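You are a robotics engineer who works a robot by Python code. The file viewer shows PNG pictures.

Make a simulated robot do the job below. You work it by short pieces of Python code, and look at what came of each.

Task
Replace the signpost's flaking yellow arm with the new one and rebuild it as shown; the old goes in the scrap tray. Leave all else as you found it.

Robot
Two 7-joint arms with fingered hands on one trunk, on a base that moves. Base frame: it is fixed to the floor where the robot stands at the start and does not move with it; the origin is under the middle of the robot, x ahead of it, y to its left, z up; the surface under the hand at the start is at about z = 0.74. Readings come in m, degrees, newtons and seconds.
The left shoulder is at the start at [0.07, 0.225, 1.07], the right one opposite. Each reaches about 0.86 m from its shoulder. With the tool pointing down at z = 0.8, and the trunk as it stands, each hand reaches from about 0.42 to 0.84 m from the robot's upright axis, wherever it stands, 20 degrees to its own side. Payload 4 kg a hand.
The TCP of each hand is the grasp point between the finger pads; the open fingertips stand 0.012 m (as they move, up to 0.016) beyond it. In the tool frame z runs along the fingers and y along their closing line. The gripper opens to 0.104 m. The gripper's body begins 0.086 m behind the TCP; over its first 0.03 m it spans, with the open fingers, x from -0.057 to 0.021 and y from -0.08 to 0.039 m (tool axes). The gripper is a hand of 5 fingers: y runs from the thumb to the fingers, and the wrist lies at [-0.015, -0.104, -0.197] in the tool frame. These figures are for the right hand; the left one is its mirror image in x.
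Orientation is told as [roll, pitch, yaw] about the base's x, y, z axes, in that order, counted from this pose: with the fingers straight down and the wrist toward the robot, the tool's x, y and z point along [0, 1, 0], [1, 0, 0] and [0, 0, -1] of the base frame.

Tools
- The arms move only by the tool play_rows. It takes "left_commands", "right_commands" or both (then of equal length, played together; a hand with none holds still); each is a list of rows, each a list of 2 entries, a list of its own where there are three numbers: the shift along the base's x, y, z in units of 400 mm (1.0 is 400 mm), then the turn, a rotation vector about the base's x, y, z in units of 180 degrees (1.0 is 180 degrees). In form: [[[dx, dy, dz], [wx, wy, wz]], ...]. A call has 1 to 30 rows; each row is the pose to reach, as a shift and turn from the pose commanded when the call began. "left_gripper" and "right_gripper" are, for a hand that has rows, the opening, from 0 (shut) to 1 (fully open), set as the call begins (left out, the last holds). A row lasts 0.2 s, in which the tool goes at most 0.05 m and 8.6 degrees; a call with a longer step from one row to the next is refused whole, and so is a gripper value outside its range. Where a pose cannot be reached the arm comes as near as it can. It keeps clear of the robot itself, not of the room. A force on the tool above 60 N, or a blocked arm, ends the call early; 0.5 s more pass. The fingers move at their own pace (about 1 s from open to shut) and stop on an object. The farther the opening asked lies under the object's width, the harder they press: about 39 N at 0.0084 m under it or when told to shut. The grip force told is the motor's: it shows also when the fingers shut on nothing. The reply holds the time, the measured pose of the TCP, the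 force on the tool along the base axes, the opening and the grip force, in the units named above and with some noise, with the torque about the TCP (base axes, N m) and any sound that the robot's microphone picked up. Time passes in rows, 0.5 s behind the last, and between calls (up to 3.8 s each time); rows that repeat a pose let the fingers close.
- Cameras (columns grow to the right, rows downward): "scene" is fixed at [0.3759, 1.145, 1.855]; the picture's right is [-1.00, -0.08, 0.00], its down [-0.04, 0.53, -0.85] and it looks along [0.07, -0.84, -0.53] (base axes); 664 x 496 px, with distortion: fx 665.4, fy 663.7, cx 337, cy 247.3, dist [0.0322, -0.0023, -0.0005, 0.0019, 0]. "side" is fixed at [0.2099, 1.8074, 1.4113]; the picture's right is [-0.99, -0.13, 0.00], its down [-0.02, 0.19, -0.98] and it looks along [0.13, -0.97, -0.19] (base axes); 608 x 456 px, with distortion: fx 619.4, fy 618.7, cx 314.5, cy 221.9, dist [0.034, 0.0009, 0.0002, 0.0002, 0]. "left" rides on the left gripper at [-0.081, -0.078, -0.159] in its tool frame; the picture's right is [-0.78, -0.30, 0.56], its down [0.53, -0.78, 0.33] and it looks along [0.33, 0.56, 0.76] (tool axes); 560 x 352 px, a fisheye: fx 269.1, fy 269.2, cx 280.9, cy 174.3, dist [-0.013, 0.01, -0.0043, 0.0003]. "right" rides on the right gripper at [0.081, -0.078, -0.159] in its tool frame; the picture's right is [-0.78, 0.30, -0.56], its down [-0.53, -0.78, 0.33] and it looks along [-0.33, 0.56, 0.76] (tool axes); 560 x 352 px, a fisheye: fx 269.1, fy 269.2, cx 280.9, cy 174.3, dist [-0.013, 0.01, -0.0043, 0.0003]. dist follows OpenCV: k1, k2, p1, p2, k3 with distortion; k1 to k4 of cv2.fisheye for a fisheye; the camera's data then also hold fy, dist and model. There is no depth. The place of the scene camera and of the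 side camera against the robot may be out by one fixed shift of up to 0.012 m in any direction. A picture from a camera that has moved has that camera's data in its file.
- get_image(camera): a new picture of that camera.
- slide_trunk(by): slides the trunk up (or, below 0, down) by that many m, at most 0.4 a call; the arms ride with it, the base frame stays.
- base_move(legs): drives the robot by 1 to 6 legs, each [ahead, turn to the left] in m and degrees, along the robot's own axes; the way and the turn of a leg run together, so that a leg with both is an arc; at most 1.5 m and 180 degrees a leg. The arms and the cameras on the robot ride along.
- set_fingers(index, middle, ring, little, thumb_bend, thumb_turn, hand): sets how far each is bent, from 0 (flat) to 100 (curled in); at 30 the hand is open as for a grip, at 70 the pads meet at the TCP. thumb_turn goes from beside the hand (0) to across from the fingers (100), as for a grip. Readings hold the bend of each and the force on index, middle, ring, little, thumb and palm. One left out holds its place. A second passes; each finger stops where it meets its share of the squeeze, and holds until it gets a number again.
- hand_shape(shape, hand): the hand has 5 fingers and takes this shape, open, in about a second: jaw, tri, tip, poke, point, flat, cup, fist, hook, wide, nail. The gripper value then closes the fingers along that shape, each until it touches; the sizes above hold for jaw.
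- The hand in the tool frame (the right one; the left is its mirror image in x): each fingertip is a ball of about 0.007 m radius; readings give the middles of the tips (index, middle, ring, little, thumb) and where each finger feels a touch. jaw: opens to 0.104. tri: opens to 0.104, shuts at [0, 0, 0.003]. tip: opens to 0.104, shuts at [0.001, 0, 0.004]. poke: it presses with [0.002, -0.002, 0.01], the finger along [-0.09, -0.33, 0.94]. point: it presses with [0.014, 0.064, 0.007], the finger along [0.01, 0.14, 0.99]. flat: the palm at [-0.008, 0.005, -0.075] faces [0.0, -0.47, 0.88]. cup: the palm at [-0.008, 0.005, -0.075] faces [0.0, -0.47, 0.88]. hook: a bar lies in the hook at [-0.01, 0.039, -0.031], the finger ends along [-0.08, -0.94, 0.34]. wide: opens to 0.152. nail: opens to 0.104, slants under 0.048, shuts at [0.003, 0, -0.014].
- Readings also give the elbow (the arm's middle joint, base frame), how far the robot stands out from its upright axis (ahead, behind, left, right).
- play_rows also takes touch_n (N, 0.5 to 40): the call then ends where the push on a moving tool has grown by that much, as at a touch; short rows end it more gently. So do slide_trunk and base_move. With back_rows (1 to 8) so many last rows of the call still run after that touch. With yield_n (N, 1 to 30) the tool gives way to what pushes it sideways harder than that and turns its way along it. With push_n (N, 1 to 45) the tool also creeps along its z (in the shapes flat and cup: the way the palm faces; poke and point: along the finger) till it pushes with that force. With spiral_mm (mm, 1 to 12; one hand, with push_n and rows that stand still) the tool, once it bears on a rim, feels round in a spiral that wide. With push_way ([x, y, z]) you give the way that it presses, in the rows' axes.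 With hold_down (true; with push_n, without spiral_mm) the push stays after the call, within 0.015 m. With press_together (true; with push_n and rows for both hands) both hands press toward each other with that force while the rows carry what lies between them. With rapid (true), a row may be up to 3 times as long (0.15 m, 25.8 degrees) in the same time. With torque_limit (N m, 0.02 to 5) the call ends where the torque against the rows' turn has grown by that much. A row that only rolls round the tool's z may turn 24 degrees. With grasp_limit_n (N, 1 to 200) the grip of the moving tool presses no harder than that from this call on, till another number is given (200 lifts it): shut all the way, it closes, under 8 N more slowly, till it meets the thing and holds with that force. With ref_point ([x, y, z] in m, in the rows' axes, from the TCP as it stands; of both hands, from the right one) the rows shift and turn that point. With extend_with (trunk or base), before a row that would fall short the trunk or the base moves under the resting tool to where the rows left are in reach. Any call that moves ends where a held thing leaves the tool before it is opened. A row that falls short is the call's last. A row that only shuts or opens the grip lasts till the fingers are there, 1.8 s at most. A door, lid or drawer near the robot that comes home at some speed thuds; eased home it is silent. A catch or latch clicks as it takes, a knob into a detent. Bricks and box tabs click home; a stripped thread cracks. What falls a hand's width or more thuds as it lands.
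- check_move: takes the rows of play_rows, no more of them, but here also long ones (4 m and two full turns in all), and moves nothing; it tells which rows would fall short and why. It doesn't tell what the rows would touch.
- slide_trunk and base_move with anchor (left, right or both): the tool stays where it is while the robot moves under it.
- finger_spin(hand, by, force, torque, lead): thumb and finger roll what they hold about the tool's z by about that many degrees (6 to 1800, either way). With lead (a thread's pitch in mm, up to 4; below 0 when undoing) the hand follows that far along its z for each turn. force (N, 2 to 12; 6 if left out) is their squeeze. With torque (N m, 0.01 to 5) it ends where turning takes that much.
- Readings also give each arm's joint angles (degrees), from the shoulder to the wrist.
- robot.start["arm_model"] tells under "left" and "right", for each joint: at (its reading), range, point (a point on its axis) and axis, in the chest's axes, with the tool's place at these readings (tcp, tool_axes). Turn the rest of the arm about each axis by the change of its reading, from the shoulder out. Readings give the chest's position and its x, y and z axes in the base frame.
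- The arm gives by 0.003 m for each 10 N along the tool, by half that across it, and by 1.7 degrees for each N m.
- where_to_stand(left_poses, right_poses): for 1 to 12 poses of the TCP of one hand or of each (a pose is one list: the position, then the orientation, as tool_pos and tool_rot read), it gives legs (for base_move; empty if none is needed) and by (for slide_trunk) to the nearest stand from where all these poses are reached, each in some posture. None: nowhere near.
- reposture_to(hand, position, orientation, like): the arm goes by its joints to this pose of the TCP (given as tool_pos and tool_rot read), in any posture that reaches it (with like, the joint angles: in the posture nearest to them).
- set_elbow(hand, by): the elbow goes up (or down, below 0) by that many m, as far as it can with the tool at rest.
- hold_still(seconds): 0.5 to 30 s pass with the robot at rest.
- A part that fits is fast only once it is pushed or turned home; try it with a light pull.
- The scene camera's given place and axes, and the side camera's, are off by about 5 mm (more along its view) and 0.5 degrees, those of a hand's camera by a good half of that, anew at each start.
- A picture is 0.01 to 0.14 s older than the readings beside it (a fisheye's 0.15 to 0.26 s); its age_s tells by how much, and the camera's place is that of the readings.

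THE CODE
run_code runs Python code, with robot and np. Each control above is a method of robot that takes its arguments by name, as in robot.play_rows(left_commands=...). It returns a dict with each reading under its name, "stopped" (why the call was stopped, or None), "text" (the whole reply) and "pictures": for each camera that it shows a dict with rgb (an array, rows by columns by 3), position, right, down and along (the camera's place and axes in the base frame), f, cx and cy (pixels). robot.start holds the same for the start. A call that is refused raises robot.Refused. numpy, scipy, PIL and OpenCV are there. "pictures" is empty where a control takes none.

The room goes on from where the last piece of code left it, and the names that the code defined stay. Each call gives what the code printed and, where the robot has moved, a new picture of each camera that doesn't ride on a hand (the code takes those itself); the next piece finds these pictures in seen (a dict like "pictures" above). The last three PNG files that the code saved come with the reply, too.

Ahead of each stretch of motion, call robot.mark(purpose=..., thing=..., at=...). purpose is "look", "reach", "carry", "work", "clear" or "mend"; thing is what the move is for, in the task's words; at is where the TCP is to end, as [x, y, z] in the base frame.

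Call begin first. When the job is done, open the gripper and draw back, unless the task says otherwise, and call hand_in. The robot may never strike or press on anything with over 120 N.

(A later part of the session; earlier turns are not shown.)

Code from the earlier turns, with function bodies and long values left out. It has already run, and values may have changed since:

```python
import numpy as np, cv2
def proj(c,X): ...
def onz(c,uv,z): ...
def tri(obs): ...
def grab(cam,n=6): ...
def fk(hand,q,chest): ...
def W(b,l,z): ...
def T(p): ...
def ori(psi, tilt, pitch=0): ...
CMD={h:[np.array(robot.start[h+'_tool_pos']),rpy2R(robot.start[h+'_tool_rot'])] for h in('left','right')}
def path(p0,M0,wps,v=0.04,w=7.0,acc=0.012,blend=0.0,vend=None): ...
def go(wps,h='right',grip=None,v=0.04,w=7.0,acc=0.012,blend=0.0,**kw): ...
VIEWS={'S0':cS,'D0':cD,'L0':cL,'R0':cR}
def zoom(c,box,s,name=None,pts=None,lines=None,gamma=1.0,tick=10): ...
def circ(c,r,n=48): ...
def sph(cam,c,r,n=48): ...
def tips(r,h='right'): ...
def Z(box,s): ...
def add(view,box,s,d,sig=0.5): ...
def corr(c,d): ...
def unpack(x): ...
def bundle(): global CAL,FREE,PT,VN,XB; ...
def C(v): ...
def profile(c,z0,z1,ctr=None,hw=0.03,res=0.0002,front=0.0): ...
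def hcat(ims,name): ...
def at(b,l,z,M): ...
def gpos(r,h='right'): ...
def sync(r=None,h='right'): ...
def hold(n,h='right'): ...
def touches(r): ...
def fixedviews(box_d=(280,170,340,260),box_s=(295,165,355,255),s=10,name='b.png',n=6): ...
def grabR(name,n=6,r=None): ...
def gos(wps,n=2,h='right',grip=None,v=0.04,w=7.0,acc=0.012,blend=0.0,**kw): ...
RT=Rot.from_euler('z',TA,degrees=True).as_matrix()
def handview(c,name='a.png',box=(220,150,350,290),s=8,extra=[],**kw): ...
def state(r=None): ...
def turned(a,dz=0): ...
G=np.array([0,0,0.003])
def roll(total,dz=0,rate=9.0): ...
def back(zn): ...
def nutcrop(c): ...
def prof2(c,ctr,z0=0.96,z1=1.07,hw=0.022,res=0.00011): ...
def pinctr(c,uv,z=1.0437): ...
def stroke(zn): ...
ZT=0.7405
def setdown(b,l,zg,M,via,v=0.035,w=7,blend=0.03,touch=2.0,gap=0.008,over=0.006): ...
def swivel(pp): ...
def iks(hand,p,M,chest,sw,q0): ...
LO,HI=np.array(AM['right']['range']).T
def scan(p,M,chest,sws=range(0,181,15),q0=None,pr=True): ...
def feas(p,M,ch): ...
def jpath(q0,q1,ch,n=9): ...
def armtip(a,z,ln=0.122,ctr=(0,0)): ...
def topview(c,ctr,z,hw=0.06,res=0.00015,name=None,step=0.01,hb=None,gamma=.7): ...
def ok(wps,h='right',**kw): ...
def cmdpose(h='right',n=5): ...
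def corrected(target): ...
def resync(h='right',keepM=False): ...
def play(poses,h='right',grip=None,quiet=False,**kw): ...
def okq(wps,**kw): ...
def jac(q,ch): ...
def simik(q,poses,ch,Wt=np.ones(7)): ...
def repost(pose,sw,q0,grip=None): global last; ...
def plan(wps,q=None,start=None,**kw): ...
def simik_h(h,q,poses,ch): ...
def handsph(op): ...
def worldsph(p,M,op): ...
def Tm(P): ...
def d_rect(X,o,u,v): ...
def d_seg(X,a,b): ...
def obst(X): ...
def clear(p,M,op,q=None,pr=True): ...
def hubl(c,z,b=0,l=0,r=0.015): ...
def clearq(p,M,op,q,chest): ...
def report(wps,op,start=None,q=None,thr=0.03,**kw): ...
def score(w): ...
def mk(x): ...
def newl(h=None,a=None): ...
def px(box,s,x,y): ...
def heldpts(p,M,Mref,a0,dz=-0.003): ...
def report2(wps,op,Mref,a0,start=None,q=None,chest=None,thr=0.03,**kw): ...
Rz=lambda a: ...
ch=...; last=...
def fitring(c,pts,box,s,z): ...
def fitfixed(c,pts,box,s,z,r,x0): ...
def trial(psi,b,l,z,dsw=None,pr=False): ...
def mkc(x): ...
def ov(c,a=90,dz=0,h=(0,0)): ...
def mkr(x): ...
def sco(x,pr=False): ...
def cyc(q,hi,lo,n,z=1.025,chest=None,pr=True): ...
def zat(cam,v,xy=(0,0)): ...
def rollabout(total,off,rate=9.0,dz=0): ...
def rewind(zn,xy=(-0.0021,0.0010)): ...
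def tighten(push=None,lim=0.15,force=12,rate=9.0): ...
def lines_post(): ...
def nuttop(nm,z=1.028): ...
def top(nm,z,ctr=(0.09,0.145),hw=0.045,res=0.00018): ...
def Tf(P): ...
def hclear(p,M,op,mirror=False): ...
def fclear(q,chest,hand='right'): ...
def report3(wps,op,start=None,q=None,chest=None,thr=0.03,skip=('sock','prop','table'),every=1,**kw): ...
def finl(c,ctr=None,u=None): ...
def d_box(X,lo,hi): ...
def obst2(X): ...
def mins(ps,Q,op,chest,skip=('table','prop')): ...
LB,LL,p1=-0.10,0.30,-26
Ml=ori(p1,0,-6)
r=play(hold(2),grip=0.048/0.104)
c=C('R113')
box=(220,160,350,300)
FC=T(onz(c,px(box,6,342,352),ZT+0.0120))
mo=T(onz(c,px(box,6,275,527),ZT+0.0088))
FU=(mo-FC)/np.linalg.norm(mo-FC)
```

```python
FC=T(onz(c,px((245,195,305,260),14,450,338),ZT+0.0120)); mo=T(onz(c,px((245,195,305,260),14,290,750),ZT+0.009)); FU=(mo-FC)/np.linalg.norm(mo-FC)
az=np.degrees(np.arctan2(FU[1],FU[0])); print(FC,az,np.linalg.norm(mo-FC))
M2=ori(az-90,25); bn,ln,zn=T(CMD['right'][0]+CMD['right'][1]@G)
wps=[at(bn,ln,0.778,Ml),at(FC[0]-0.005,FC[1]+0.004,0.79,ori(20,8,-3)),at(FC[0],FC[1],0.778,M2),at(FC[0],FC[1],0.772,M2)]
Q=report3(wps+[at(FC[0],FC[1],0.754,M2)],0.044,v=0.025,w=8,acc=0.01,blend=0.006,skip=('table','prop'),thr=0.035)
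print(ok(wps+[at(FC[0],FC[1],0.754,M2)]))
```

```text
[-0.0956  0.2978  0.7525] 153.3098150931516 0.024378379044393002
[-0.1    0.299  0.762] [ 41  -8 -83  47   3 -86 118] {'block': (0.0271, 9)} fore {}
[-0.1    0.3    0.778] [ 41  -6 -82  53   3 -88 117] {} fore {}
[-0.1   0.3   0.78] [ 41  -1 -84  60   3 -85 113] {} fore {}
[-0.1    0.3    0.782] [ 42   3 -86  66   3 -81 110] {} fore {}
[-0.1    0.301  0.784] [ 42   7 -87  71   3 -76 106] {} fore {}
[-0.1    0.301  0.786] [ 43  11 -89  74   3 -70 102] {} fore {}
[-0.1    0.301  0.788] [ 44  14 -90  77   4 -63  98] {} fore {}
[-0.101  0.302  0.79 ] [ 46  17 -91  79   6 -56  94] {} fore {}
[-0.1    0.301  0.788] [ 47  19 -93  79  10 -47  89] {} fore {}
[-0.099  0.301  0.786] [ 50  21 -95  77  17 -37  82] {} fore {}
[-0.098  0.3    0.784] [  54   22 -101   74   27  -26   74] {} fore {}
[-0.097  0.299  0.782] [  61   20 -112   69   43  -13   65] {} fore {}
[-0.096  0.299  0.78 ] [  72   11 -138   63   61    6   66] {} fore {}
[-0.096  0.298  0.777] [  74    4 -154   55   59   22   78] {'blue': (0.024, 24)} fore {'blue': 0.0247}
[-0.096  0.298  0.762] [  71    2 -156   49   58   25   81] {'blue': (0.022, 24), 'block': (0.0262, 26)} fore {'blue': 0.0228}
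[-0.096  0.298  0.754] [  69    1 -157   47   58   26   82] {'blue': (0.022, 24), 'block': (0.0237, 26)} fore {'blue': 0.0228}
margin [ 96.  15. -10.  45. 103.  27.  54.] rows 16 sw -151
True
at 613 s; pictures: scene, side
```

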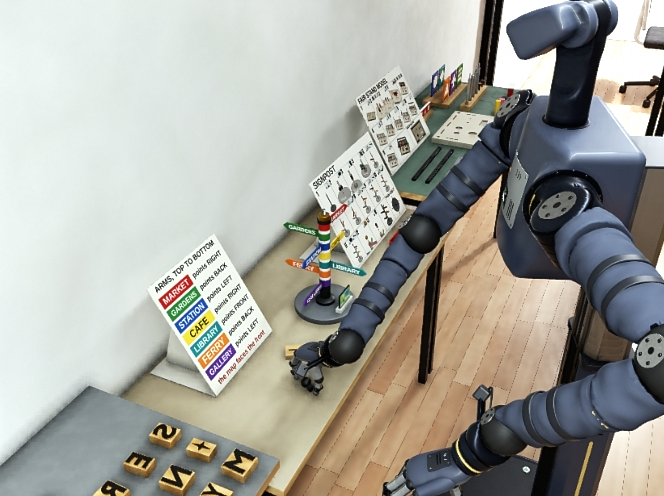

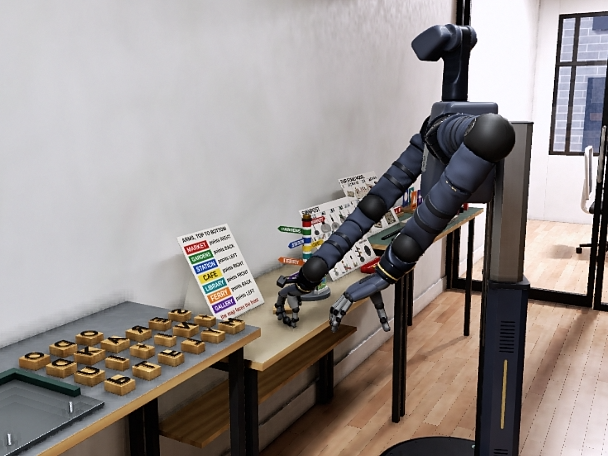

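```python
qn=np.array(last['right_joint angles'])
for mid in((20,25,0),(10,30,0),(25,35,0),(35,38,0),(20,35,10),(20,35,-10),(30,45,0)):
    wps=[at(bn,ln,0.778,Ml),at(FC[0]-0.005,FC[1]+0.004,0.80,ori(*mid)),at(FC[0],FC[1],0.778,M2),at(FC[0],FC[1],0.754,M2)]
    ps=path(*CMD['right'],wps,v=0.025,w=8,acc=0.01,blend=0.006); Q=simik(qn,ps,ch)
    print(mid,len(ps),Q[-1].round(),'q6max',Q[:,5].max().round(),'margin',np.minimum(Q-LO,HI-Q).min().round(),'step',np.abs(np.diff(Q,axis=0)).max().round(),'sw',round(swivel(fk('right',Q[-1],ch)[2])),mins(ps,Q,0.044,ch))
for sw in(-30,-50,-70,-90,-110):
    q,e=iks('right',*at(FC[0],FC[1],0.754,M2),ch,sw,np.array([43,14,-74,46,102,-34,-35.])); print(sw,q.round(),round(e,4),{k:v for k,v in fclear(q,ch).items() if v[0]<0.06})
print(swivel(fk('right',qn,ch)[2]))
```

```text
(20, 25, 0) 16 [  67.    5. -146.   47.   40.   23.   89.] q6max 23.0 margin 1.0 step 15.0 sw -140 ('blue', 0.022)
(10, 30, 0) 17 [  65.    8. -138.   47.   26.   21.   96.] q6max 21.0 margin 9.0 step 11.0 sw -132 ('blue', 0.022)
(25, 35, 0) 17 [  65.    8. -136.   47.   22.   21.   99.] q6max 21.0 margin 11.0 step 11.0 sw -130 ('blue', 0.022)
(35, 38, 0) 17 [  65.    8. -138.   47.   25.   21.   97.] q6max 21.0 margin 9.0 step 13.0 sw -131 ('blue', 0.022)
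(20, 35, 10) 17 [  69.    2. -156.   47.   56.   26.   82.] q6max 26.0 margin -9.0 step 20.0 sw -150 ('blue', 0.022)
(20, 35, -10) 17 [  60.   12. -122.   47.   -7.   20.  116.] q6max 20.0 margin 15.0 step 11.0 sw -115 ('blue', 0.022)
(30, 45, 0) 18 [  63.   10. -129.   47.    8.   20.  107.] q6max 20.0 margin 15.0 step 13.0 sw -122 ('blue', 0.022)
-30 [ 30.   6. -37.  47.  68. -48. -35.] 0.0 {'blue': (0.0228, 11)}
-50 [ 36.  11. -56.  47.  84. -40. -32.] 0.0 {'blue': (0.0228, 11)}
-70 [ 43.  14. -76.  47. 103. -32. -33.] 0.0 {'blue': (0.0228, 11)}
-90 [ 51.  15. -97.  47. 128. -25. -41.] 0.0 {'blue': (0.0228, 11)}
-110 [  59.   13. -117.   47.  162.  -20.  -58.] 0.0 {'blue': (0.0228, 11)}
-53.591221164830436
at 613 s; pictures: none, as the robot has not moved
```

```python
M3=ori(50,-57)
for mid in((20,35,-10),(15,25,-15),(25,30,-20),(10,28,-10)):
    wps=[at(bn,ln,0.778,Ml),at(FC[0]-0.005,FC[1]+0.004,0.795,ori(*mid)),at(FC[0],FC[1],0.778,M2),at(FC[0],FC[1],0.754,M2)]
    ps=path(*CMD['right'],wps,v=0.025,w=8,acc=0.01,blend=0.006); Q=simik(qn,ps,ch)
    w3=[at(FC[0],FC[1],0.80,M2),at(-0.09,0.28,0.95,ori(58,0)),at(-0.04,0.17,1.09,ori(50,-35)),at(0,0,1.10,M3),at(0,0,1.065,M3)]
    ps3=path(*ps[-1],w3,v=0.035,w=8,blend=0.02); Q3=simik(Q[-1],ps3,ch); m3=np.minimum(Q3-LO,HI-Q3).min(0)
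    print(mid,len(ps),Q[-1].round(),'margin',np.minimum(Q-LO,HI-Q).min().round(),'step',np.abs(np.diff(Q,axis=0)).max().round(),'sw',round(swivel(fk('right',Q[-1],ch)[2])),mins(ps,Q,0.044,ch),'| post',Q3[-1].round(),m3.min().round(),Q3[:,1].max().round(),round(swivel(fk('right',Q3[-1],ch)[2])),ok(wps),ok(wps+w3))
```

```text
(20, 35, -10) 17 [  60.   12. -121.   47.   -9.   20.  117.] margin 15.0 step 11.0 sw -114 ('blue', 0.022) | post [ 124.  -16. -189.  130.   18.  -64.  131.] -42.0 16.0 161 True True
(15, 25, -15) 17 [  62.   11. -126.   47.    0.   20.  112.] margin 15.0 step 11.0 sw -119 ('blue', 0.022) | post [ 124.   -9. -185.  130.   18.  -66.  123.] -38.0 16.0 170 True True
(25, 30, -20) 18 [  57.   13. -113.   47.  -25.   21.  126.] margin 15.0 step 11.0 sw -106 ('blue', 0.022) | post [ 121.  -28. -197.  130.   16.  -60.  145.] -50.0 18.0 147 True True
(10, 28, -10) 17 [  63.   10. -129.   47.    6.   20.  108.] margin 15.0 step 10.0 sw -122 ('blue', 0.022) | post [ 125.   -4. -182.  130.   18.  -68.  118.] -35.0 15.0 175 True True
at 613 s; pictures: scene, side
```

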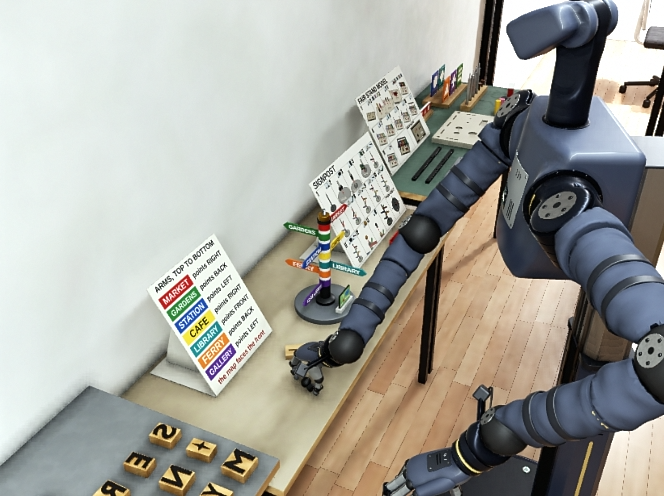

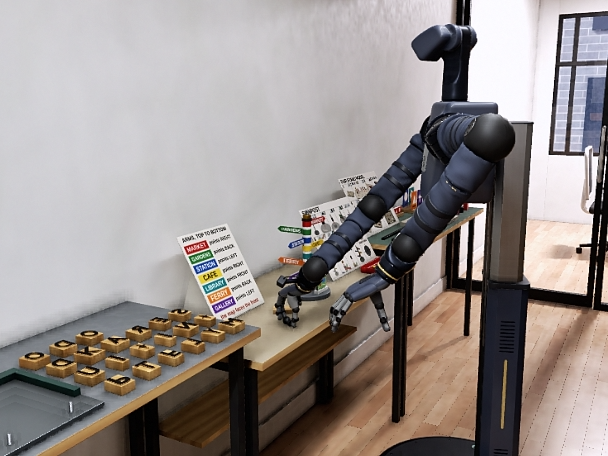

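```python
for mid in((45,0,0),(60,0,0),(50,0,12),(60,10,15),(70,5,10),(45,5,20),(65,0,20)):
    wps=[at(bn,ln,0.778,Ml),at(FC[0]-0.005,FC[1]+0.004,0.795,ori(*mid)),at(FC[0],FC[1],0.778,M2),at(FC[0],FC[1],0.754,M2)]
    ps=path(*CMD['right'],wps,v=0.025,w=8,acc=0.01,blend=0.006); Q=simik(qn,ps,ch)
    w3=[at(FC[0],FC[1],0.80,M2),at(-0.09,0.28,0.95,ori(58,0)),at(-0.04,0.17,1.09,ori(50,-35)),at(0,0,1.10,M3),at(0,0,1.065,M3)]
    ps3=path(*ps[-1],w3,v=0.035,w=8,blend=0.02); Q3=simik(Q[-1],ps3,ch); m3=np.minimum(Q3-LO,HI-Q3).min(0)
    print(mid,len(ps),Q[-1].round(),'q6max',Q[:,5].max().round(),'margin',np.minimum(Q-LO,HI-Q).min().round(),'step',np.abs(np.diff(Q,axis=0)).max().round(),'sw',round(swivel(fk('right',Q[-1],ch)[2])),mins(ps,Q,0.044,ch),'| post',Q3[-1].round(),m3.min().round(),Q3[:,1].max().round(),round(swivel(fk('right',Q3[-1],ch)[2])))
```

```text
(45, 0, 0) 17 [  71.   -4. -169.   47.   74.   31.   77.] q6max 31.0 margin -22.0 step 68.0 sw -164 ('blue', 0.022) | post [ 110.  -46. -214.  130.  192.   55.  -11.] -67.0 7.0 125
(60, 0, 0) 18 [  71.   -2. -165.   47.   69.   29.   78.] q6max 29.0 margin -18.0 step 39.0 sw -160 ('blue', 0.022) | post [  96.   56. -128.  130.    6.  -84.   49.] -17.0 57.0 -110
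(50, 0, 12) 18 [ 43.  14. -76.  47. 103. -32. -33.] q6max -28.0 margin 15.0 step 26.0 sw -70 ('blue', 0.022) | post [  79.   61. -108.  130.    3.  -85.   38.] 12.0 61.0 -99
(60, 10, 15) 18 [ 42.  14. -72.  47.  99. -34. -33.] q6max -33.0 margin 15.0 step 19.0 sw -66 ('blue', 0.022) | post [  72.   61. -100.  130.    2.  -85.   34.] 12.0 62.0 -95
(70, 5, 10) 19 [ 44.  15. -79.  47. 106. -31. -34.] q6max -28.0 margin 15.0 step 16.0 sw -72 ('blue', 0.022) | post [  83.   60. -113.  130.    4.  -85.   40.] 12.0 61.0 -101
(45, 5, 20) 17 [ 40.  13. -68.  47.  95. -35. -32.] q6max -35.0 margin 15.0 step 23.0 sw -62 ('blue', 0.022) | post [ 66.  62. -94. 130.   1. -85.  31.] 12.0 62.0 -92
(65, 0, 20) 20 [ 41.  14. -69.  47.  96. -35. -32.] q6max -35.0 margin 15.0 step 15.0 sw -63 ('blue', 0.022) | post [ 68.  62. -95. 130.   1. -85.  32.] 12.0 62.0 -93
at 613 s; pictures: none, as the robot has not moved
```

```python
wps=[at(bn,ln,0.778,Ml),at(FC[0]-0.005,FC[1]+0.004,0.793,ori(56,8,18)),at(FC[0],FC[1],0.779,M2),at(FC[0],FC[1],0.772,M2)]
Q=plan(wps,v=0.025,w=7,acc=0.01,blend=0.006)
if ok(wps):
    robot.mark(purpose='mend',thing='finial: grip its ball crosswise',at=at(FC[0],FC[1],0.754,M2)[0].tolist())
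    r=gos(wps,n=2,grip=0.043/0.104,v=0.025,w=7,acc=0.01,blend=0.006); touches(r); print(gpos(r))
    c=grabR('R114'); handview(c,'a.png',box=(220,160,350,300),s=6,extra=finl(c))
```

```text
rows 19 margin [107.  15.  60.  45.  70.  27.  54.] q2max 18.0 end [ 42.  16. -71.  52.  94. -35. -26.] maxstep 15.0 err 0.0 sw -65
t 616.9 stop None | T [-0.0949  0.2978  0.7762] rot [25.3, 0.2, 42.1] F [-0.5, 0.0, -1.2] tq [0.0, 0.02, -0.01] open 0.0416 grip 0.0 ff [0.0, 0.0, 0.0, 0.1, 0.0, 0.0] q [41.7, 16.3, -70.9, 52.4, 93.7, -34.9, -26.1] elbow [-0.213 -0.063  1.088]
[-0.096   0.2984  0.7735]
at 617 s; pictures: scene, side, a.png
```

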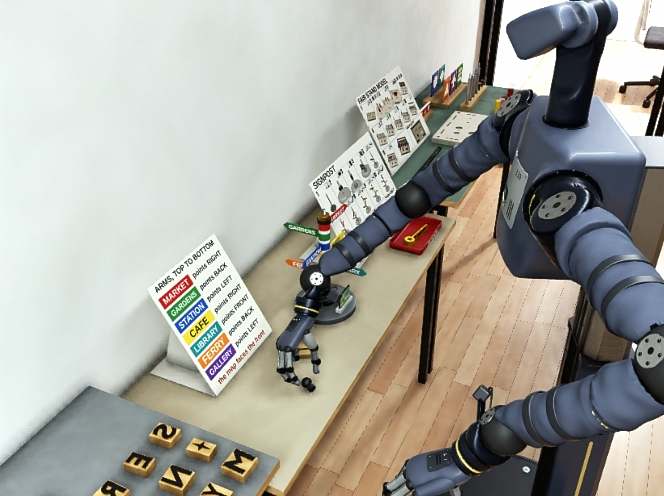

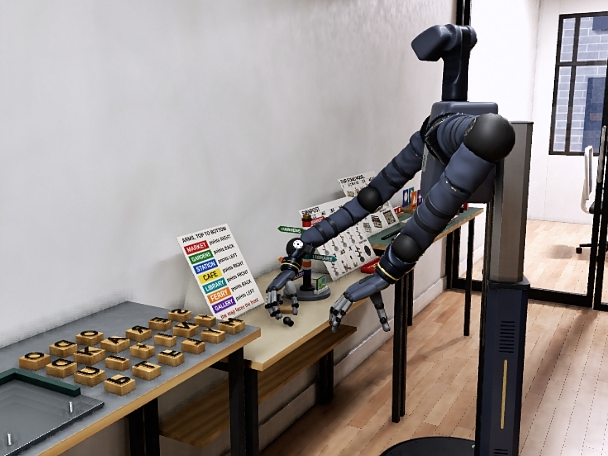

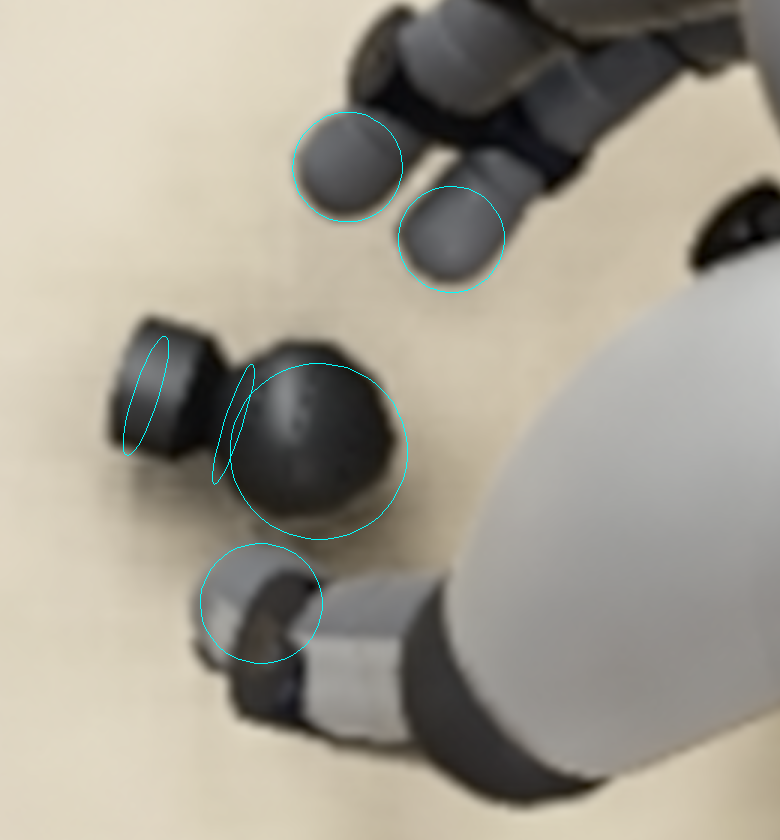

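```python
box=(230,200,296,256)
zoom(c,box,14,'b.png',gamma=.5)
X,e=tri([(C('R113'),px((245,195,305,260),14,450,338)),(c,px((220,160,350,300),6,307,428))]); print(T(X),e)
print(T(onz(c,px((220,160,350,300),6,307,428),ZT+0.012)))
VIEWS['Sn']=grab('scene');VIEWS['Dn']=grab('side')
hcat([zoom(C('Sn'),(285,365,325,400),16,lines=finl(C('Sn')),gamma=.7),zoom(C('Dn'),(268,303,308,338),16,lines=finl(C('Dn')),gamma=.7)],'a.png')
```

```text
[-0.0973  0.3005  0.7561] [[0.1, 0.6], [0.5, -0.1]]
[-0.097   0.3016  0.7525]
at 617 s; pictures: b.png, a.png
```

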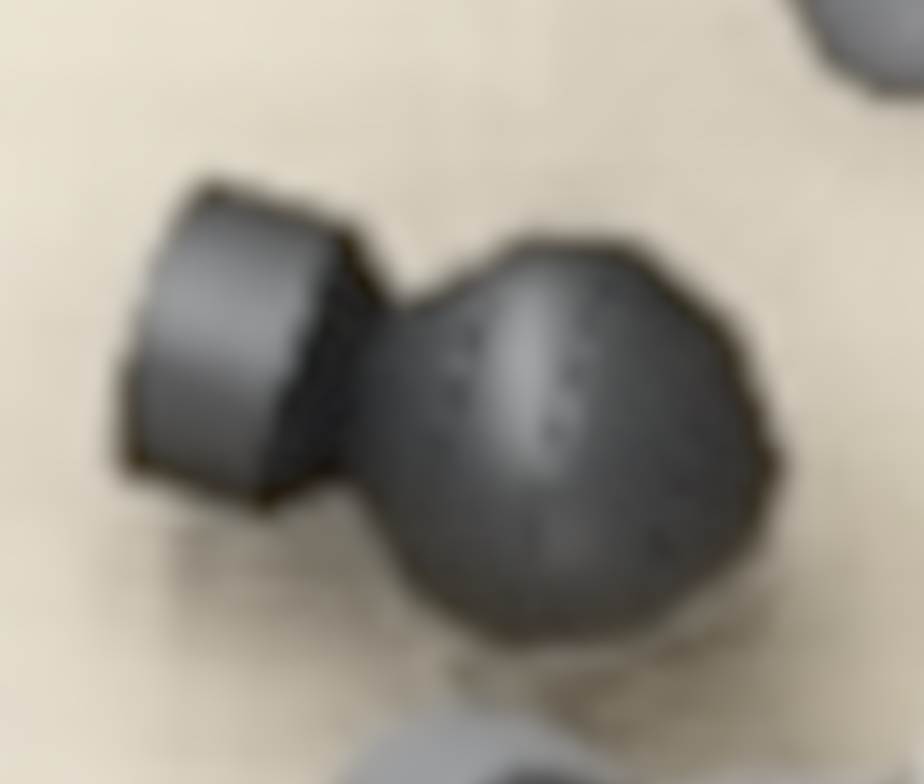

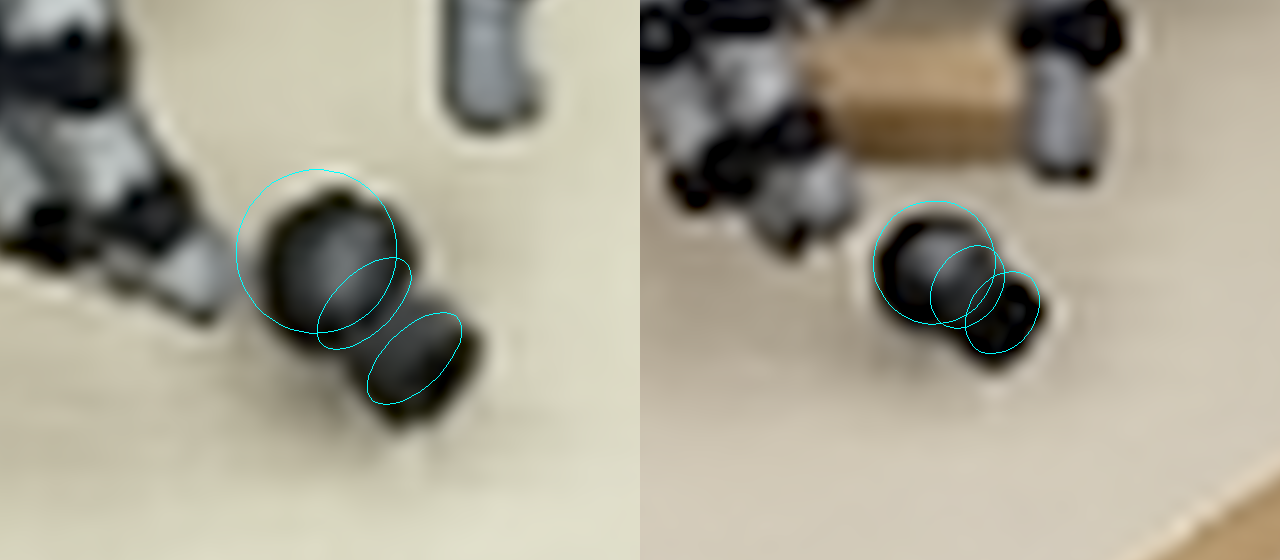

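```python
PROF=[(0.0245,0.009),(0.016,0.009),(0.0118,0.0055),(0.005,0.0108),(0,0.012),(-0.007,0.0095),(-0.012,0.0015)]
def fin2(ctrW,uW,prof=None):
    e1=np.cross(uW,[0,0,1.]) if abs(uW[2])<0.9 else np.cross(uW,[1.,0,0]); e1/=np.linalg.norm(e1); e2=np.cross(uW,e1); a=np.linspace(0,2*np.pi,41)
    return [np.array([ctrW+uW*s+r_*(e1*np.cos(t)+e2*np.sin(t)) for t in a]) for s,r_ in (prof or PROF)]
FC=T(onz(c,px(box,14,570,437),ZT+0.0120)); mo=T(onz(c,px(box,14,185,325),ZT+0.009)); FU=(mo-FC)/np.linalg.norm(mo-FC)
az=np.degrees(np.arctan2(FU[1],FU[0])); print(FC,az,np.linalg.norm(mo-FC),FU)
zoom(c,box,14,'b.png',gamma=.5,lines=fin2(W(*FC),RT@FU))
```

```text
[-0.0974  0.3018  0.7525] 154.90926634260603 0.02339709812691328 [-0.8982  0.4206 -0.1282]
at 617 s; pictures: b.png
```

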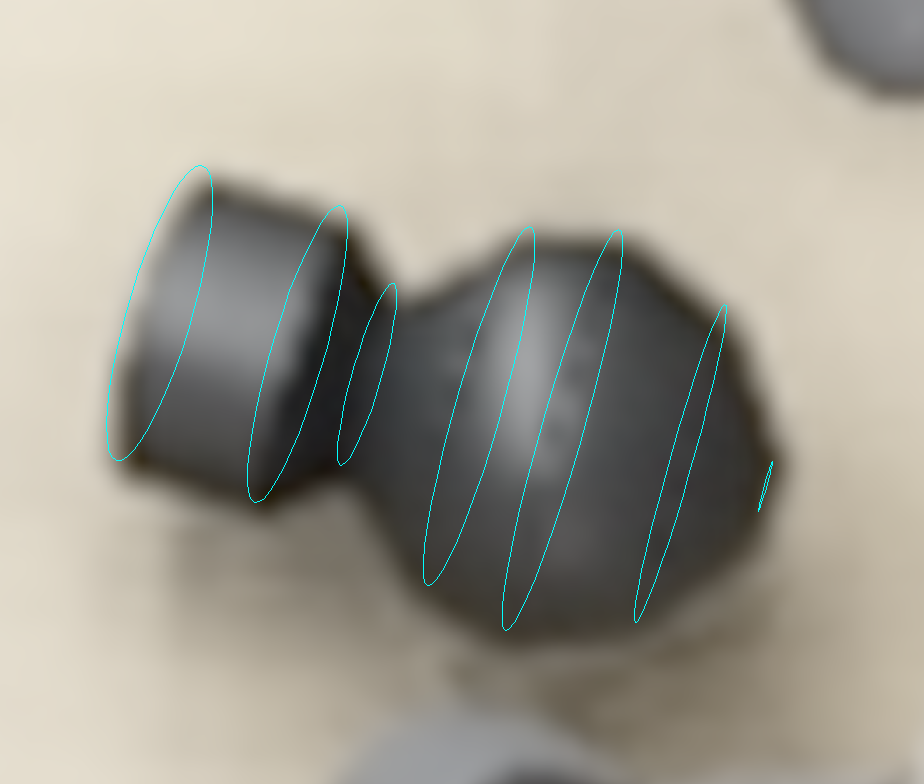

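```python
M2=ori(64.5,25)
r=gos([at(-0.0974,0.3005,0.765,M2),at(-0.0974,0.3005,0.7530,M2)],n=2,v=0.005,acc=0.003,touch_n=2.5); touches(r); print(gpos(r))
c=grabR('R115'); 
FC2=T(onz(c,px(box,14,570,437),ZT+0.0120))
handview(c,'a.png',box=(220,160,350,300),s=6,extra=fin2(W(*FC),RT@FU))
```

```text
t 618.6 stop None | T [-0.0957  0.2996  0.7561] rot [25.4, -0.1, 43.2] F [-0.5, 0.0, 0.8] tq [0.03, -0.03, 0.0] open 0.0416 grip 0.1 ff [0.0, 1.1, 0.1, 0.1, 0.1, 0.0] q [40.6, 12.7, -68.3, 45.3, 96.6, -36.0, -34.2] elbow [-0.221 -0.047  1.078]
right_touch [None, [-0.0124, 0.0269, 0.0111], None, None, None]
[-0.0968  0.3002  0.7534]
at 619 s; pictures: scene, side, a.png
```

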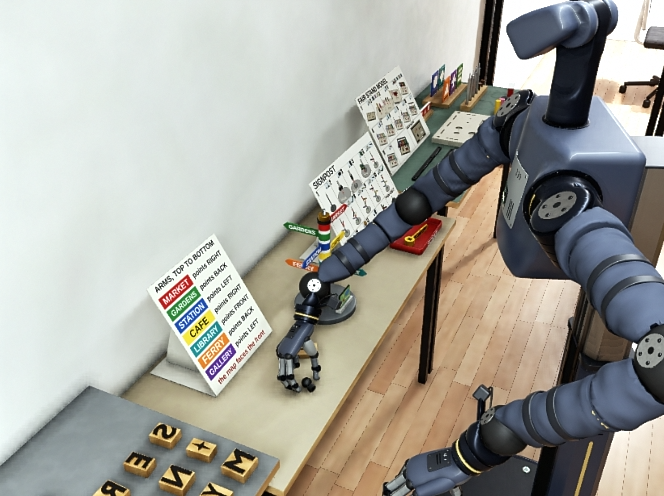

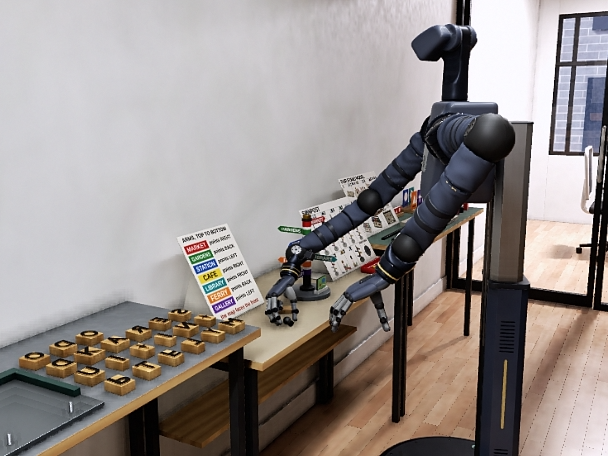

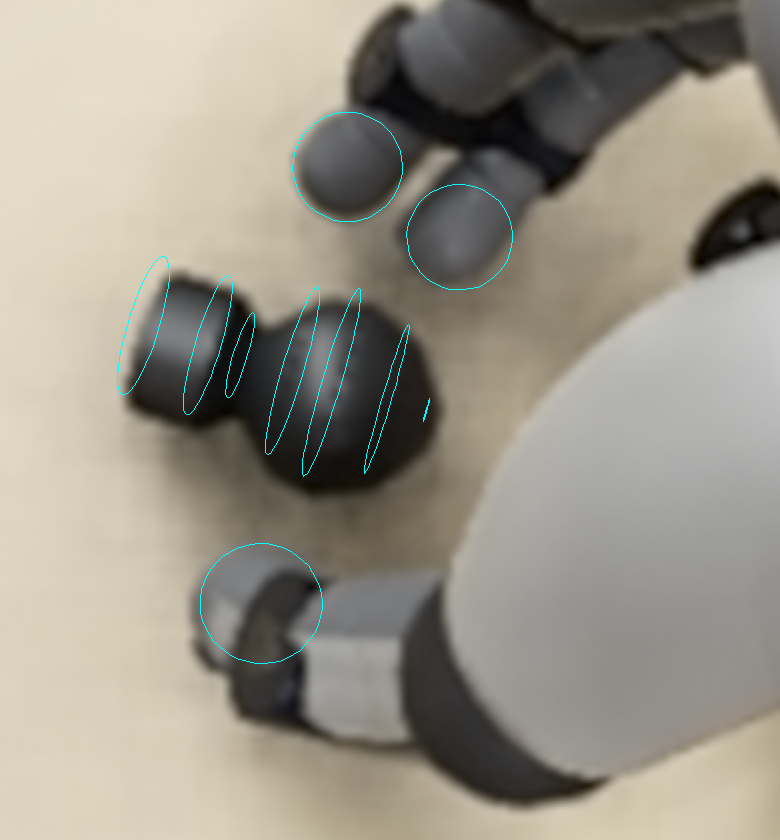

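```python
p,M=c['tcp']; zt=(p+M@np.array([-0.0124,0.0269,0.0111]))[2]; print(zt)
for z in(0.7525,zt+0.012):
    B=onz(c,px((220,160,350,300),6,341,396),z); print(T(B),((B-p)@M).round(4))
print(r['right_fingertips'])
```

```text
0.7408011553010716
[-0.0968  0.3003  0.7525] [-0.0004  0.0001  0.0038]
[-0.0969  0.3002  0.7528] [-0.0002  0.      0.0035]
[[0.0092, 0.0283, 0.0038], [-0.0096, 0.0288, 0.0038], [-0.0255, -0.0071, -0.0545], [-0.0362, -0.0078, -0.0617], [0.0, -0.0283, 0.0035]]
at 619 s; pictures: none, as the robot has not moved
```

```python
p0,M0=CMD['right']
r=play([(p0+[0,0,0.0004],M0)]*2,grip=0.0,grasp_limit_n=7.5); touches(r); print(gpos(r), r['right_fingertips'])
c=grabR('R116'); handview(c,'a.png',box=(230,175,320,270),s=9)
```

```text
t 620.1 stop None | T [-0.0957  0.3009  0.7559] rot [25.4, -0.1, 43.2] F [0.5, -0.2, 0.9] tq [-0.02, 0.0, 0.01] open 0.017 grip 5.5 ff [3.8, 2.8, 0.0, 0.0, 5.6, 0.1] q [40.7, 12.6, -68.2, 45.0, 96.7, -36.2, -34.4] elbow [-0.224 -0.047  1.082]
right_touch [[0.0079, 0.012, 0.0045], [-0.0078, 0.0116, 0.0062], None, None, [-0.001, -0.013, 0.0033]]
[-0.0968  0.3015  0.7532] [[0.0087, 0.0153, 0.0039], [-0.0091, 0.0154, 0.0038], [-0.0253, -0.0079, -0.0562], [-0.0373, -0.008, -0.0632], [0.0002, -0.019, 0.0029]]
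at 620 s; pictures: scene, side, a.png
```

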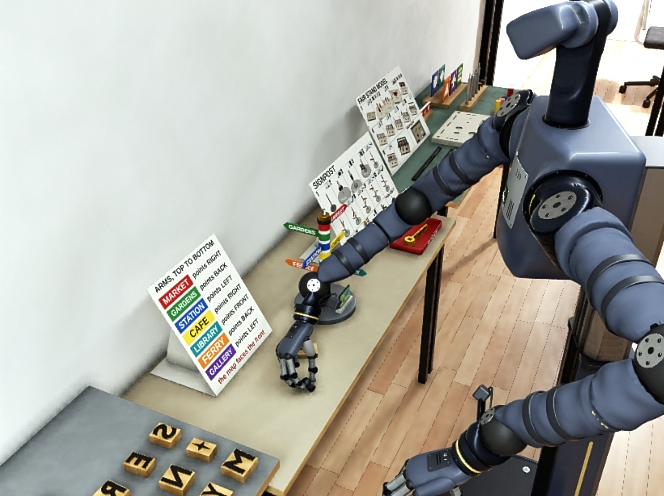

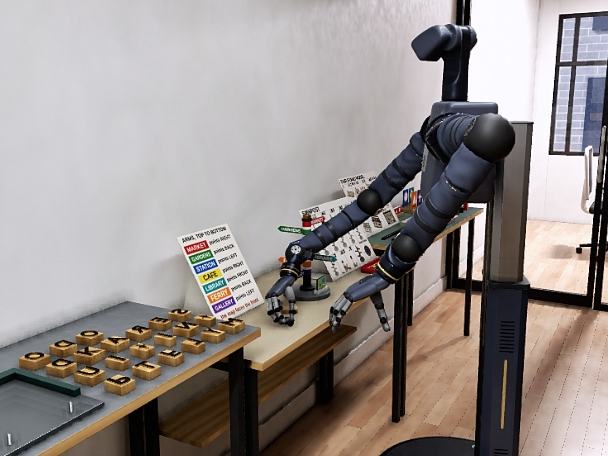

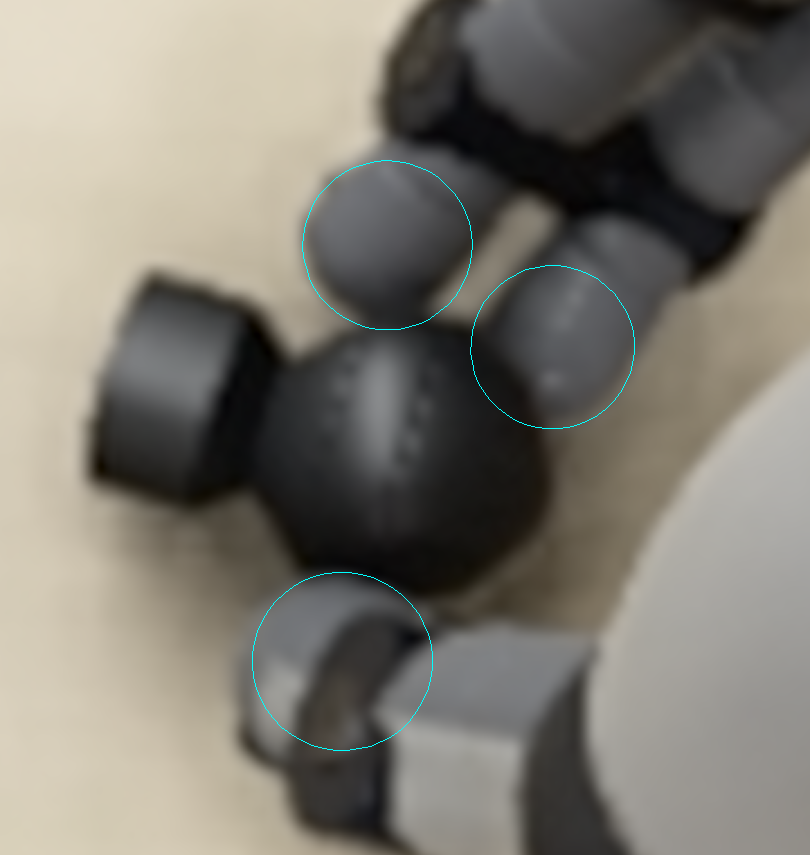

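```python
robot.mark(purpose='carry',thing='finial to the top of the post',at=at(0,0,1.085,ori(50,-57))[0].tolist())
r=gos([at(-0.0974,0.3005,0.785,M2)],n=2,grip=0.0,v=0.012,acc=0.003,grasp_limit_n=13); touches(r); print(gpos(r), r['right_fingertips'])
c=grabR('R117'); box=(230,175,320,270); 
a=zoom(C('R116'),box,9,gamma=.5); b=zoom(c,box,9,gamma=.5); hcat([a,b],'a.png')
```

```text
t 621.9 stop None | T [-0.0955  0.2999  0.7883] rot [25.4, -0.1, 43.2] F [0.5, 0.3, 0.1] tq [0.02, 0.01, -0.01] open 0.0151 grip 12.6 ff [8.0, 5.9, 0.1, 0.0, 12.5, 0.0] q [43.5, 17.6, -73.5, 55.0, 94.4, -34.9, -24.0] elbow [-0.205 -0.069  1.097]
right_touch [[0.0062, 0.0108, 0.0045], [-0.0067, 0.0098, 0.0023], None, None, [-0.0014, -0.0125, 0.0029]]
[-0.0966  0.3005  0.7856] [[0.0087, 0.0153, 0.0039], [-0.0091, 0.0154, 0.0038], [-0.0248, -0.0035, -0.0655], [-0.0368, -0.0064, -0.0696], [-0.0008, -0.0186, 0.0032]]
at 622 s; pictures: scene, side, a.png
```

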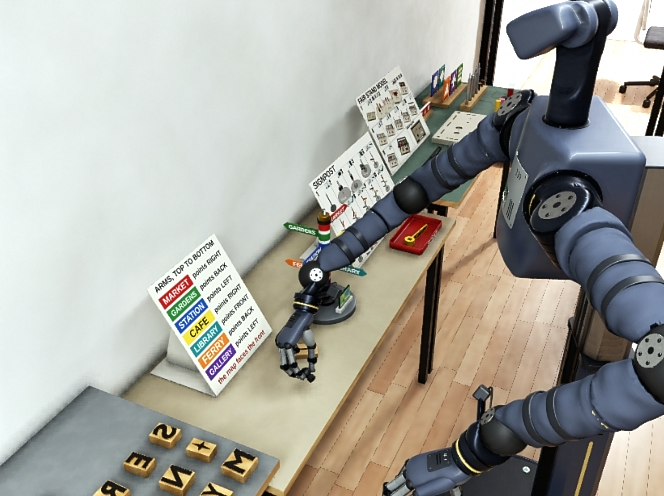

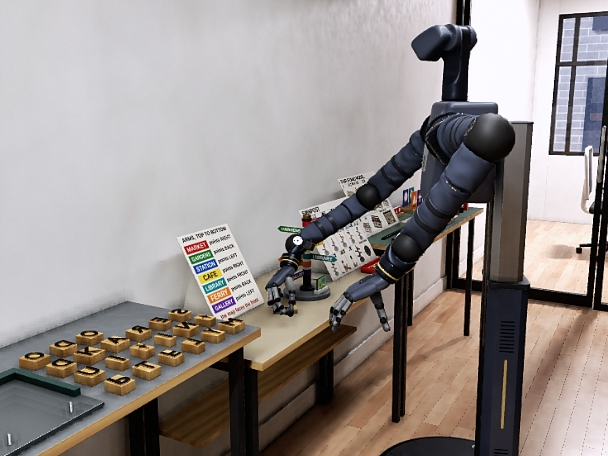

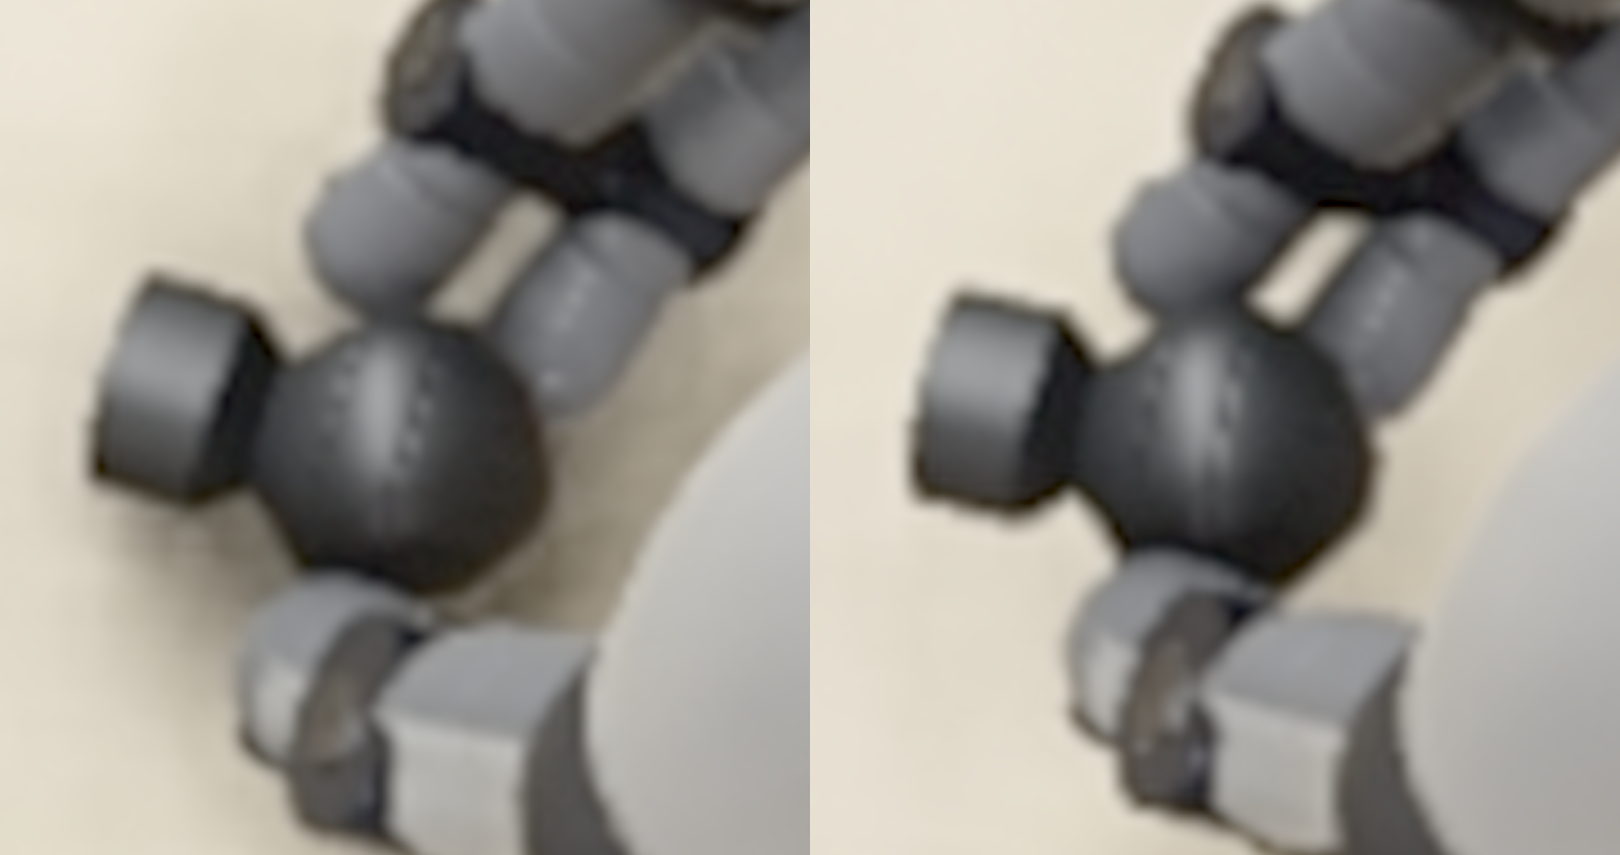

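```python
import cv2
from scipy.spatial import ConvexHull
from scipy.ndimage import gaussian_filter, map_coordinates
def sdist(c,ctrW,uW,prof,P):
    # signed pixel distance of points P to the silhouette (union of hulls)
    R_=[proj(c,x) for x in fin2(ctrW,uW,prof)]; D=[]
    groups=[[0,1],[1,2],list(range(2,len(prof)))]
    for g in groups:
        h=ConvexHull(np.vstack([R_[i] for i in g])); D.append((P@h.equations[:,:2].T+h.equations[:,2]).max(1))
    return np.min(D,0)
def contour(c,box,excl=[],frac=0.5):
    x0,y0,x1,y1=box; g=c['rgb'][y0:y1,x0:x1].astype(float); g=g[...,0]*.5+g[...,1]*.5
    s=8; G_=cv2.resize(g.astype(np.float32),None,fx=s,fy=s,interpolation=cv2.INTER_CUBIC)
    bg=np.percentile(g,70); th=25+(bg-25)*frac
    cs,_=cv2.findContours((G_<th).astype(np.uint8),cv2.RETR_EXTERNAL,cv2.CHAIN_APPROX_NONE); k=max(cs,key=len)[:,0,:][::4].astype(float)
    P=(k+.5)/s-.5+[x0,y0]
    P=P[(P[:,0]>x0+1)&(P[:,0]<x1-2)&(P[:,1]>y0+1)&(P[:,1]<y1-2)]
    for (ex,ey,er) in excl: P=P[np.hypot(P[:,0]-ex,P[:,1]-ey)>er]
    return P
c=C('R117'); bx=(236,200,298,246)
print(c['rgb'][215,238],c['rgb'][222,275],c['rgb'][215,248])
P=contour(c,bx,excl=[(273,203,10.5),(291,213,11),(272,246,12),(290,246,8)])
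im=zoom(c,bx,16,gamma=.6); 
from PIL import Image,ImageDraw
im=im if isinstance(im,Image.Image) else Image.fromarray(im)
d=ImageDraw.Draw(im)
for x,y in (P-[bx[0],bx[1]]+.5)*16: d.ellipse([x-2,y-2,x+2,y+2],fill=(255,0,0))
im.save('a.png')
```

```text
[210.8333 198.     172.3333] [61.1667 63.3333 65.    ] [94.3333 97.1667 99.    ]
at 622 s; pictures: a.png
```

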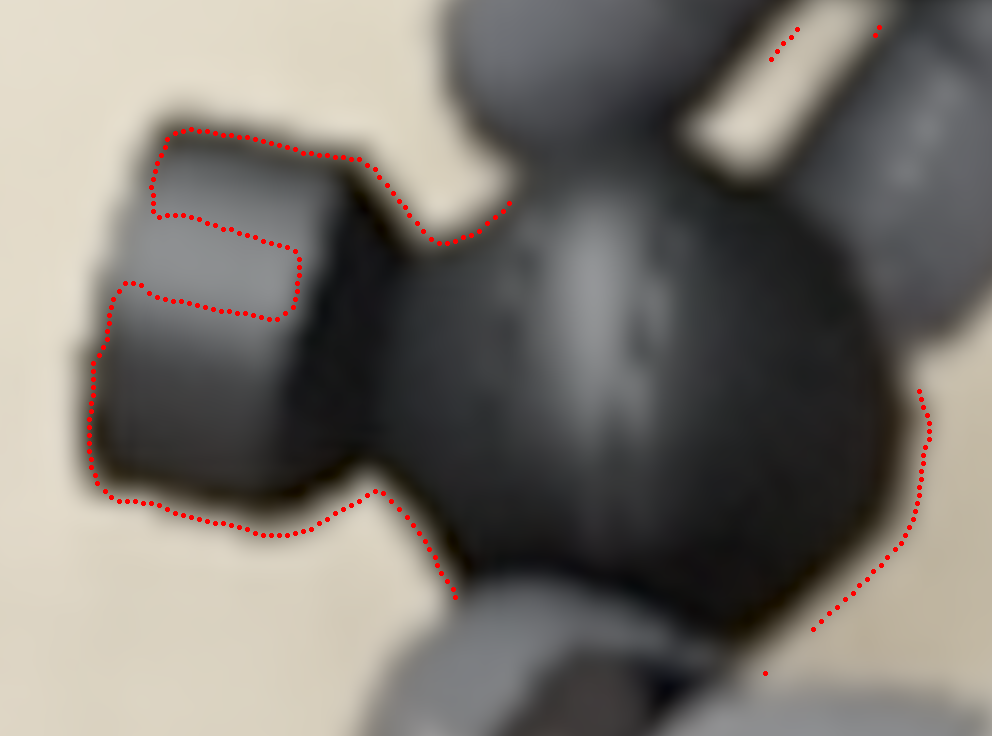

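```python
from scipy.optimize import least_squares
def silpts(c,ctrW,uW,prof):
    R_=[proj(c,x) for x in fin2(ctrW,uW,prof)]; out=[]
    for g in [[0,1],[1,2],list(range(2,len(prof)))]:
        A=np.vstack([R_[i] for i in g]); h=ConvexHull(A); V=A[h.vertices]; V=np.r_[V,V[:1]]
        L=np.r_[0,np.cumsum(np.linalg.norm(np.diff(V,axis=0),axis=1))]
        for s in np.arange(0,L[-1],0.8):
            f=lambda s_:np.array([np.interp(s_%L[-1],L,V[:,k]) for k in(0,1)])
            t=f(s+.4)-f(s-.4); t/=np.linalg.norm(t); out.append(np.r_[f(s),t[1],-t[0]])
    out=np.array(out); return out[sdist(c,ctrW,uW,prof,out[:,:2]+out[:,2:]*1.5)>1.0]
def edge(c,S,rng=2.5,sign=1,thr=8,lin=1.0):
    g=(c['rgb'][...,0]*.5+c['rgb'][...,1]*.5).astype(float); ts=np.arange(-rng,rng+.01,.1); E=[]
    for x,y,nx,ny in S:
        v=map_coordinates(g,[y+ny*ts,x+nx*ts],order=3,prefilter=False); dv=np.gradient(v,ts)*sign; i=dv.argmax()
        if 2<i<len(ts)-3 and dv[i]>thr:
            w=np.maximum(dv-dv[i]*.6,0); t=(w*ts).sum()/w.sum(); E.append([x+nx*t,y+ny*t])
    return np.array(E).reshape(-1,2)
def ringdist(c,ctrW,uW,s,r_,P):
    R_=proj(c,fin2(ctrW,uW,[(s,r_)])[0]); A,B=R_[:-1],R_[1:]; d=B-A
    t=np.clip(((P[:,None]-A)*d).sum(2)/(d*d).sum(1),0,1); return np.linalg.norm(P[:,None]-(A+t[...,None]*d),axis=2).min(1)
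def crease(c,ctrW,uW,prof):
    X=fin2(ctrW,uW,[prof[1]])[0]; c0=ctrW+uW*prof[1][0]; v=np.array(c['position'])-c0; v/=np.linalg.norm(v)
    k=((X-c0)@v)/prof[1][1]>0.45; P=proj(c,X[k]); n=proj(c,c0+uW*.001)[0]-proj(c,c0)[0]; n/=np.linalg.norm(n)
    return edge(c,np.c_[P,np.tile(n,(len(P),1))],2.0,1,5)
def nofing(c,S,m=3.0):
    for t in c['tips'][[0,1,4]]:
        q=proj(c,t)[0]; rr=0.0078*269/np.linalg.norm(t-c['position']); S=S[np.hypot(*(S[:,:2]-q).T)>rr+m]
    return S
def drawpts(c,bx,s,P,lines,name=None):
    im=zoom(c,bx,s,gamma=.6,lines=lines); im=im if isinstance(im,Image.Image) else Image.fromarray(im); d=ImageDraw.Draw(im)
    for x,y in (P-[bx[0],bx[1]]+.5)*s: d.ellipse([x-2,y-2,x+2,y+2],fill=(255,0,0))
    if name: im.save(name)
    return im
def uv_(az,el): return RT@np.array([np.cos(az)*np.cos(el),np.sin(az)*np.cos(el),np.sin(el)])
# calibrate on R115 and R113 (lying on the table)
def mk(x): return [(x[0],x[1]),(x[2],x[1]),(x[3],x[4]),(x[5],x[6]),(0,x[7]),(x[8],x[9]),(x[10],0.0005)]
xp=np.array([.0245,.009,.016,.0118,.0055,.005,.0108,.012,-.007,.0095,-.0125])
names=['R115','R113','R114']; xs=np.array([-0.0968,0.3003,np.radians(155),-0.0956,0.2978,np.radians(154),-0.0976,0.3014,np.radians(155)])
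def poses(xp,xs):
    el=-np.arcsin((xp[7]-xp[1])/xp[0]); return [(W(xs[3*i],xs[3*i+1],ZT+xp[7]),uv_(xs[3*i+2],el)) for i in range(3)]
for it in range(3):
    Es=[edge(C(n),nofing(C(n),silpts(C(n),*ps_,mk(xp)))) for n,ps_ in zip(names,poses(xp,xs))]
    Cr=[crease(C(n),*ps_,mk(xp)) if n!='R113' else np.zeros((0,2)) for n,ps_ in zip(names,poses(xp,xs))]
    cams=[C(n) for n in names]
    def f(x):
        a,b=x[:11]/1000,x[11:]*np.tile([.001,.001,.02],3)
        return np.concatenate([np.r_[sdist(cm,*ps_,mk(a),E),ringdist(cm,*ps_,a[2],a[1],K) if len(K) else []] for cm,ps_,E,K in zip(cams,poses(a,b),Es,Cr)])
    s=least_squares(f,np.r_[xp*1000,xs/np.tile([.001,.001,.02],3)],loss='soft_l1',f_scale=.3,max_nfev=15); xp=s.x[:11]/1000; xs=s.x[11:]*np.tile([.001,.001,.02],3)
print((xp*1000).round(2),xs.round(4),np.degrees(xs[2::3]).round(1),s.fun.std())
PROF=mk(xp)
hcat([drawpts(cm,bb,11,np.r_[E,K],fin2(*ps_)) for cm,bb,ps_,E,K in zip(cams,[(236,198,298,258),(245,198,305,258),(234,198,296,258)],poses(xp,xs),Es,Cr)],'a.png')
```

```text
[ 24.92   9.18  15.97  12.27   5.64   5.77  11.6   12.62  -7.26   9.12
 -12.77] [-0.0962  0.2989  2.6908 -0.0953  0.2973  2.6791 -0.0969  0.3004  2.6946] [154.2 153.5 154.4] 0.2560265007743487
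at 622 s; pictures: none, as the robot has not moved
```

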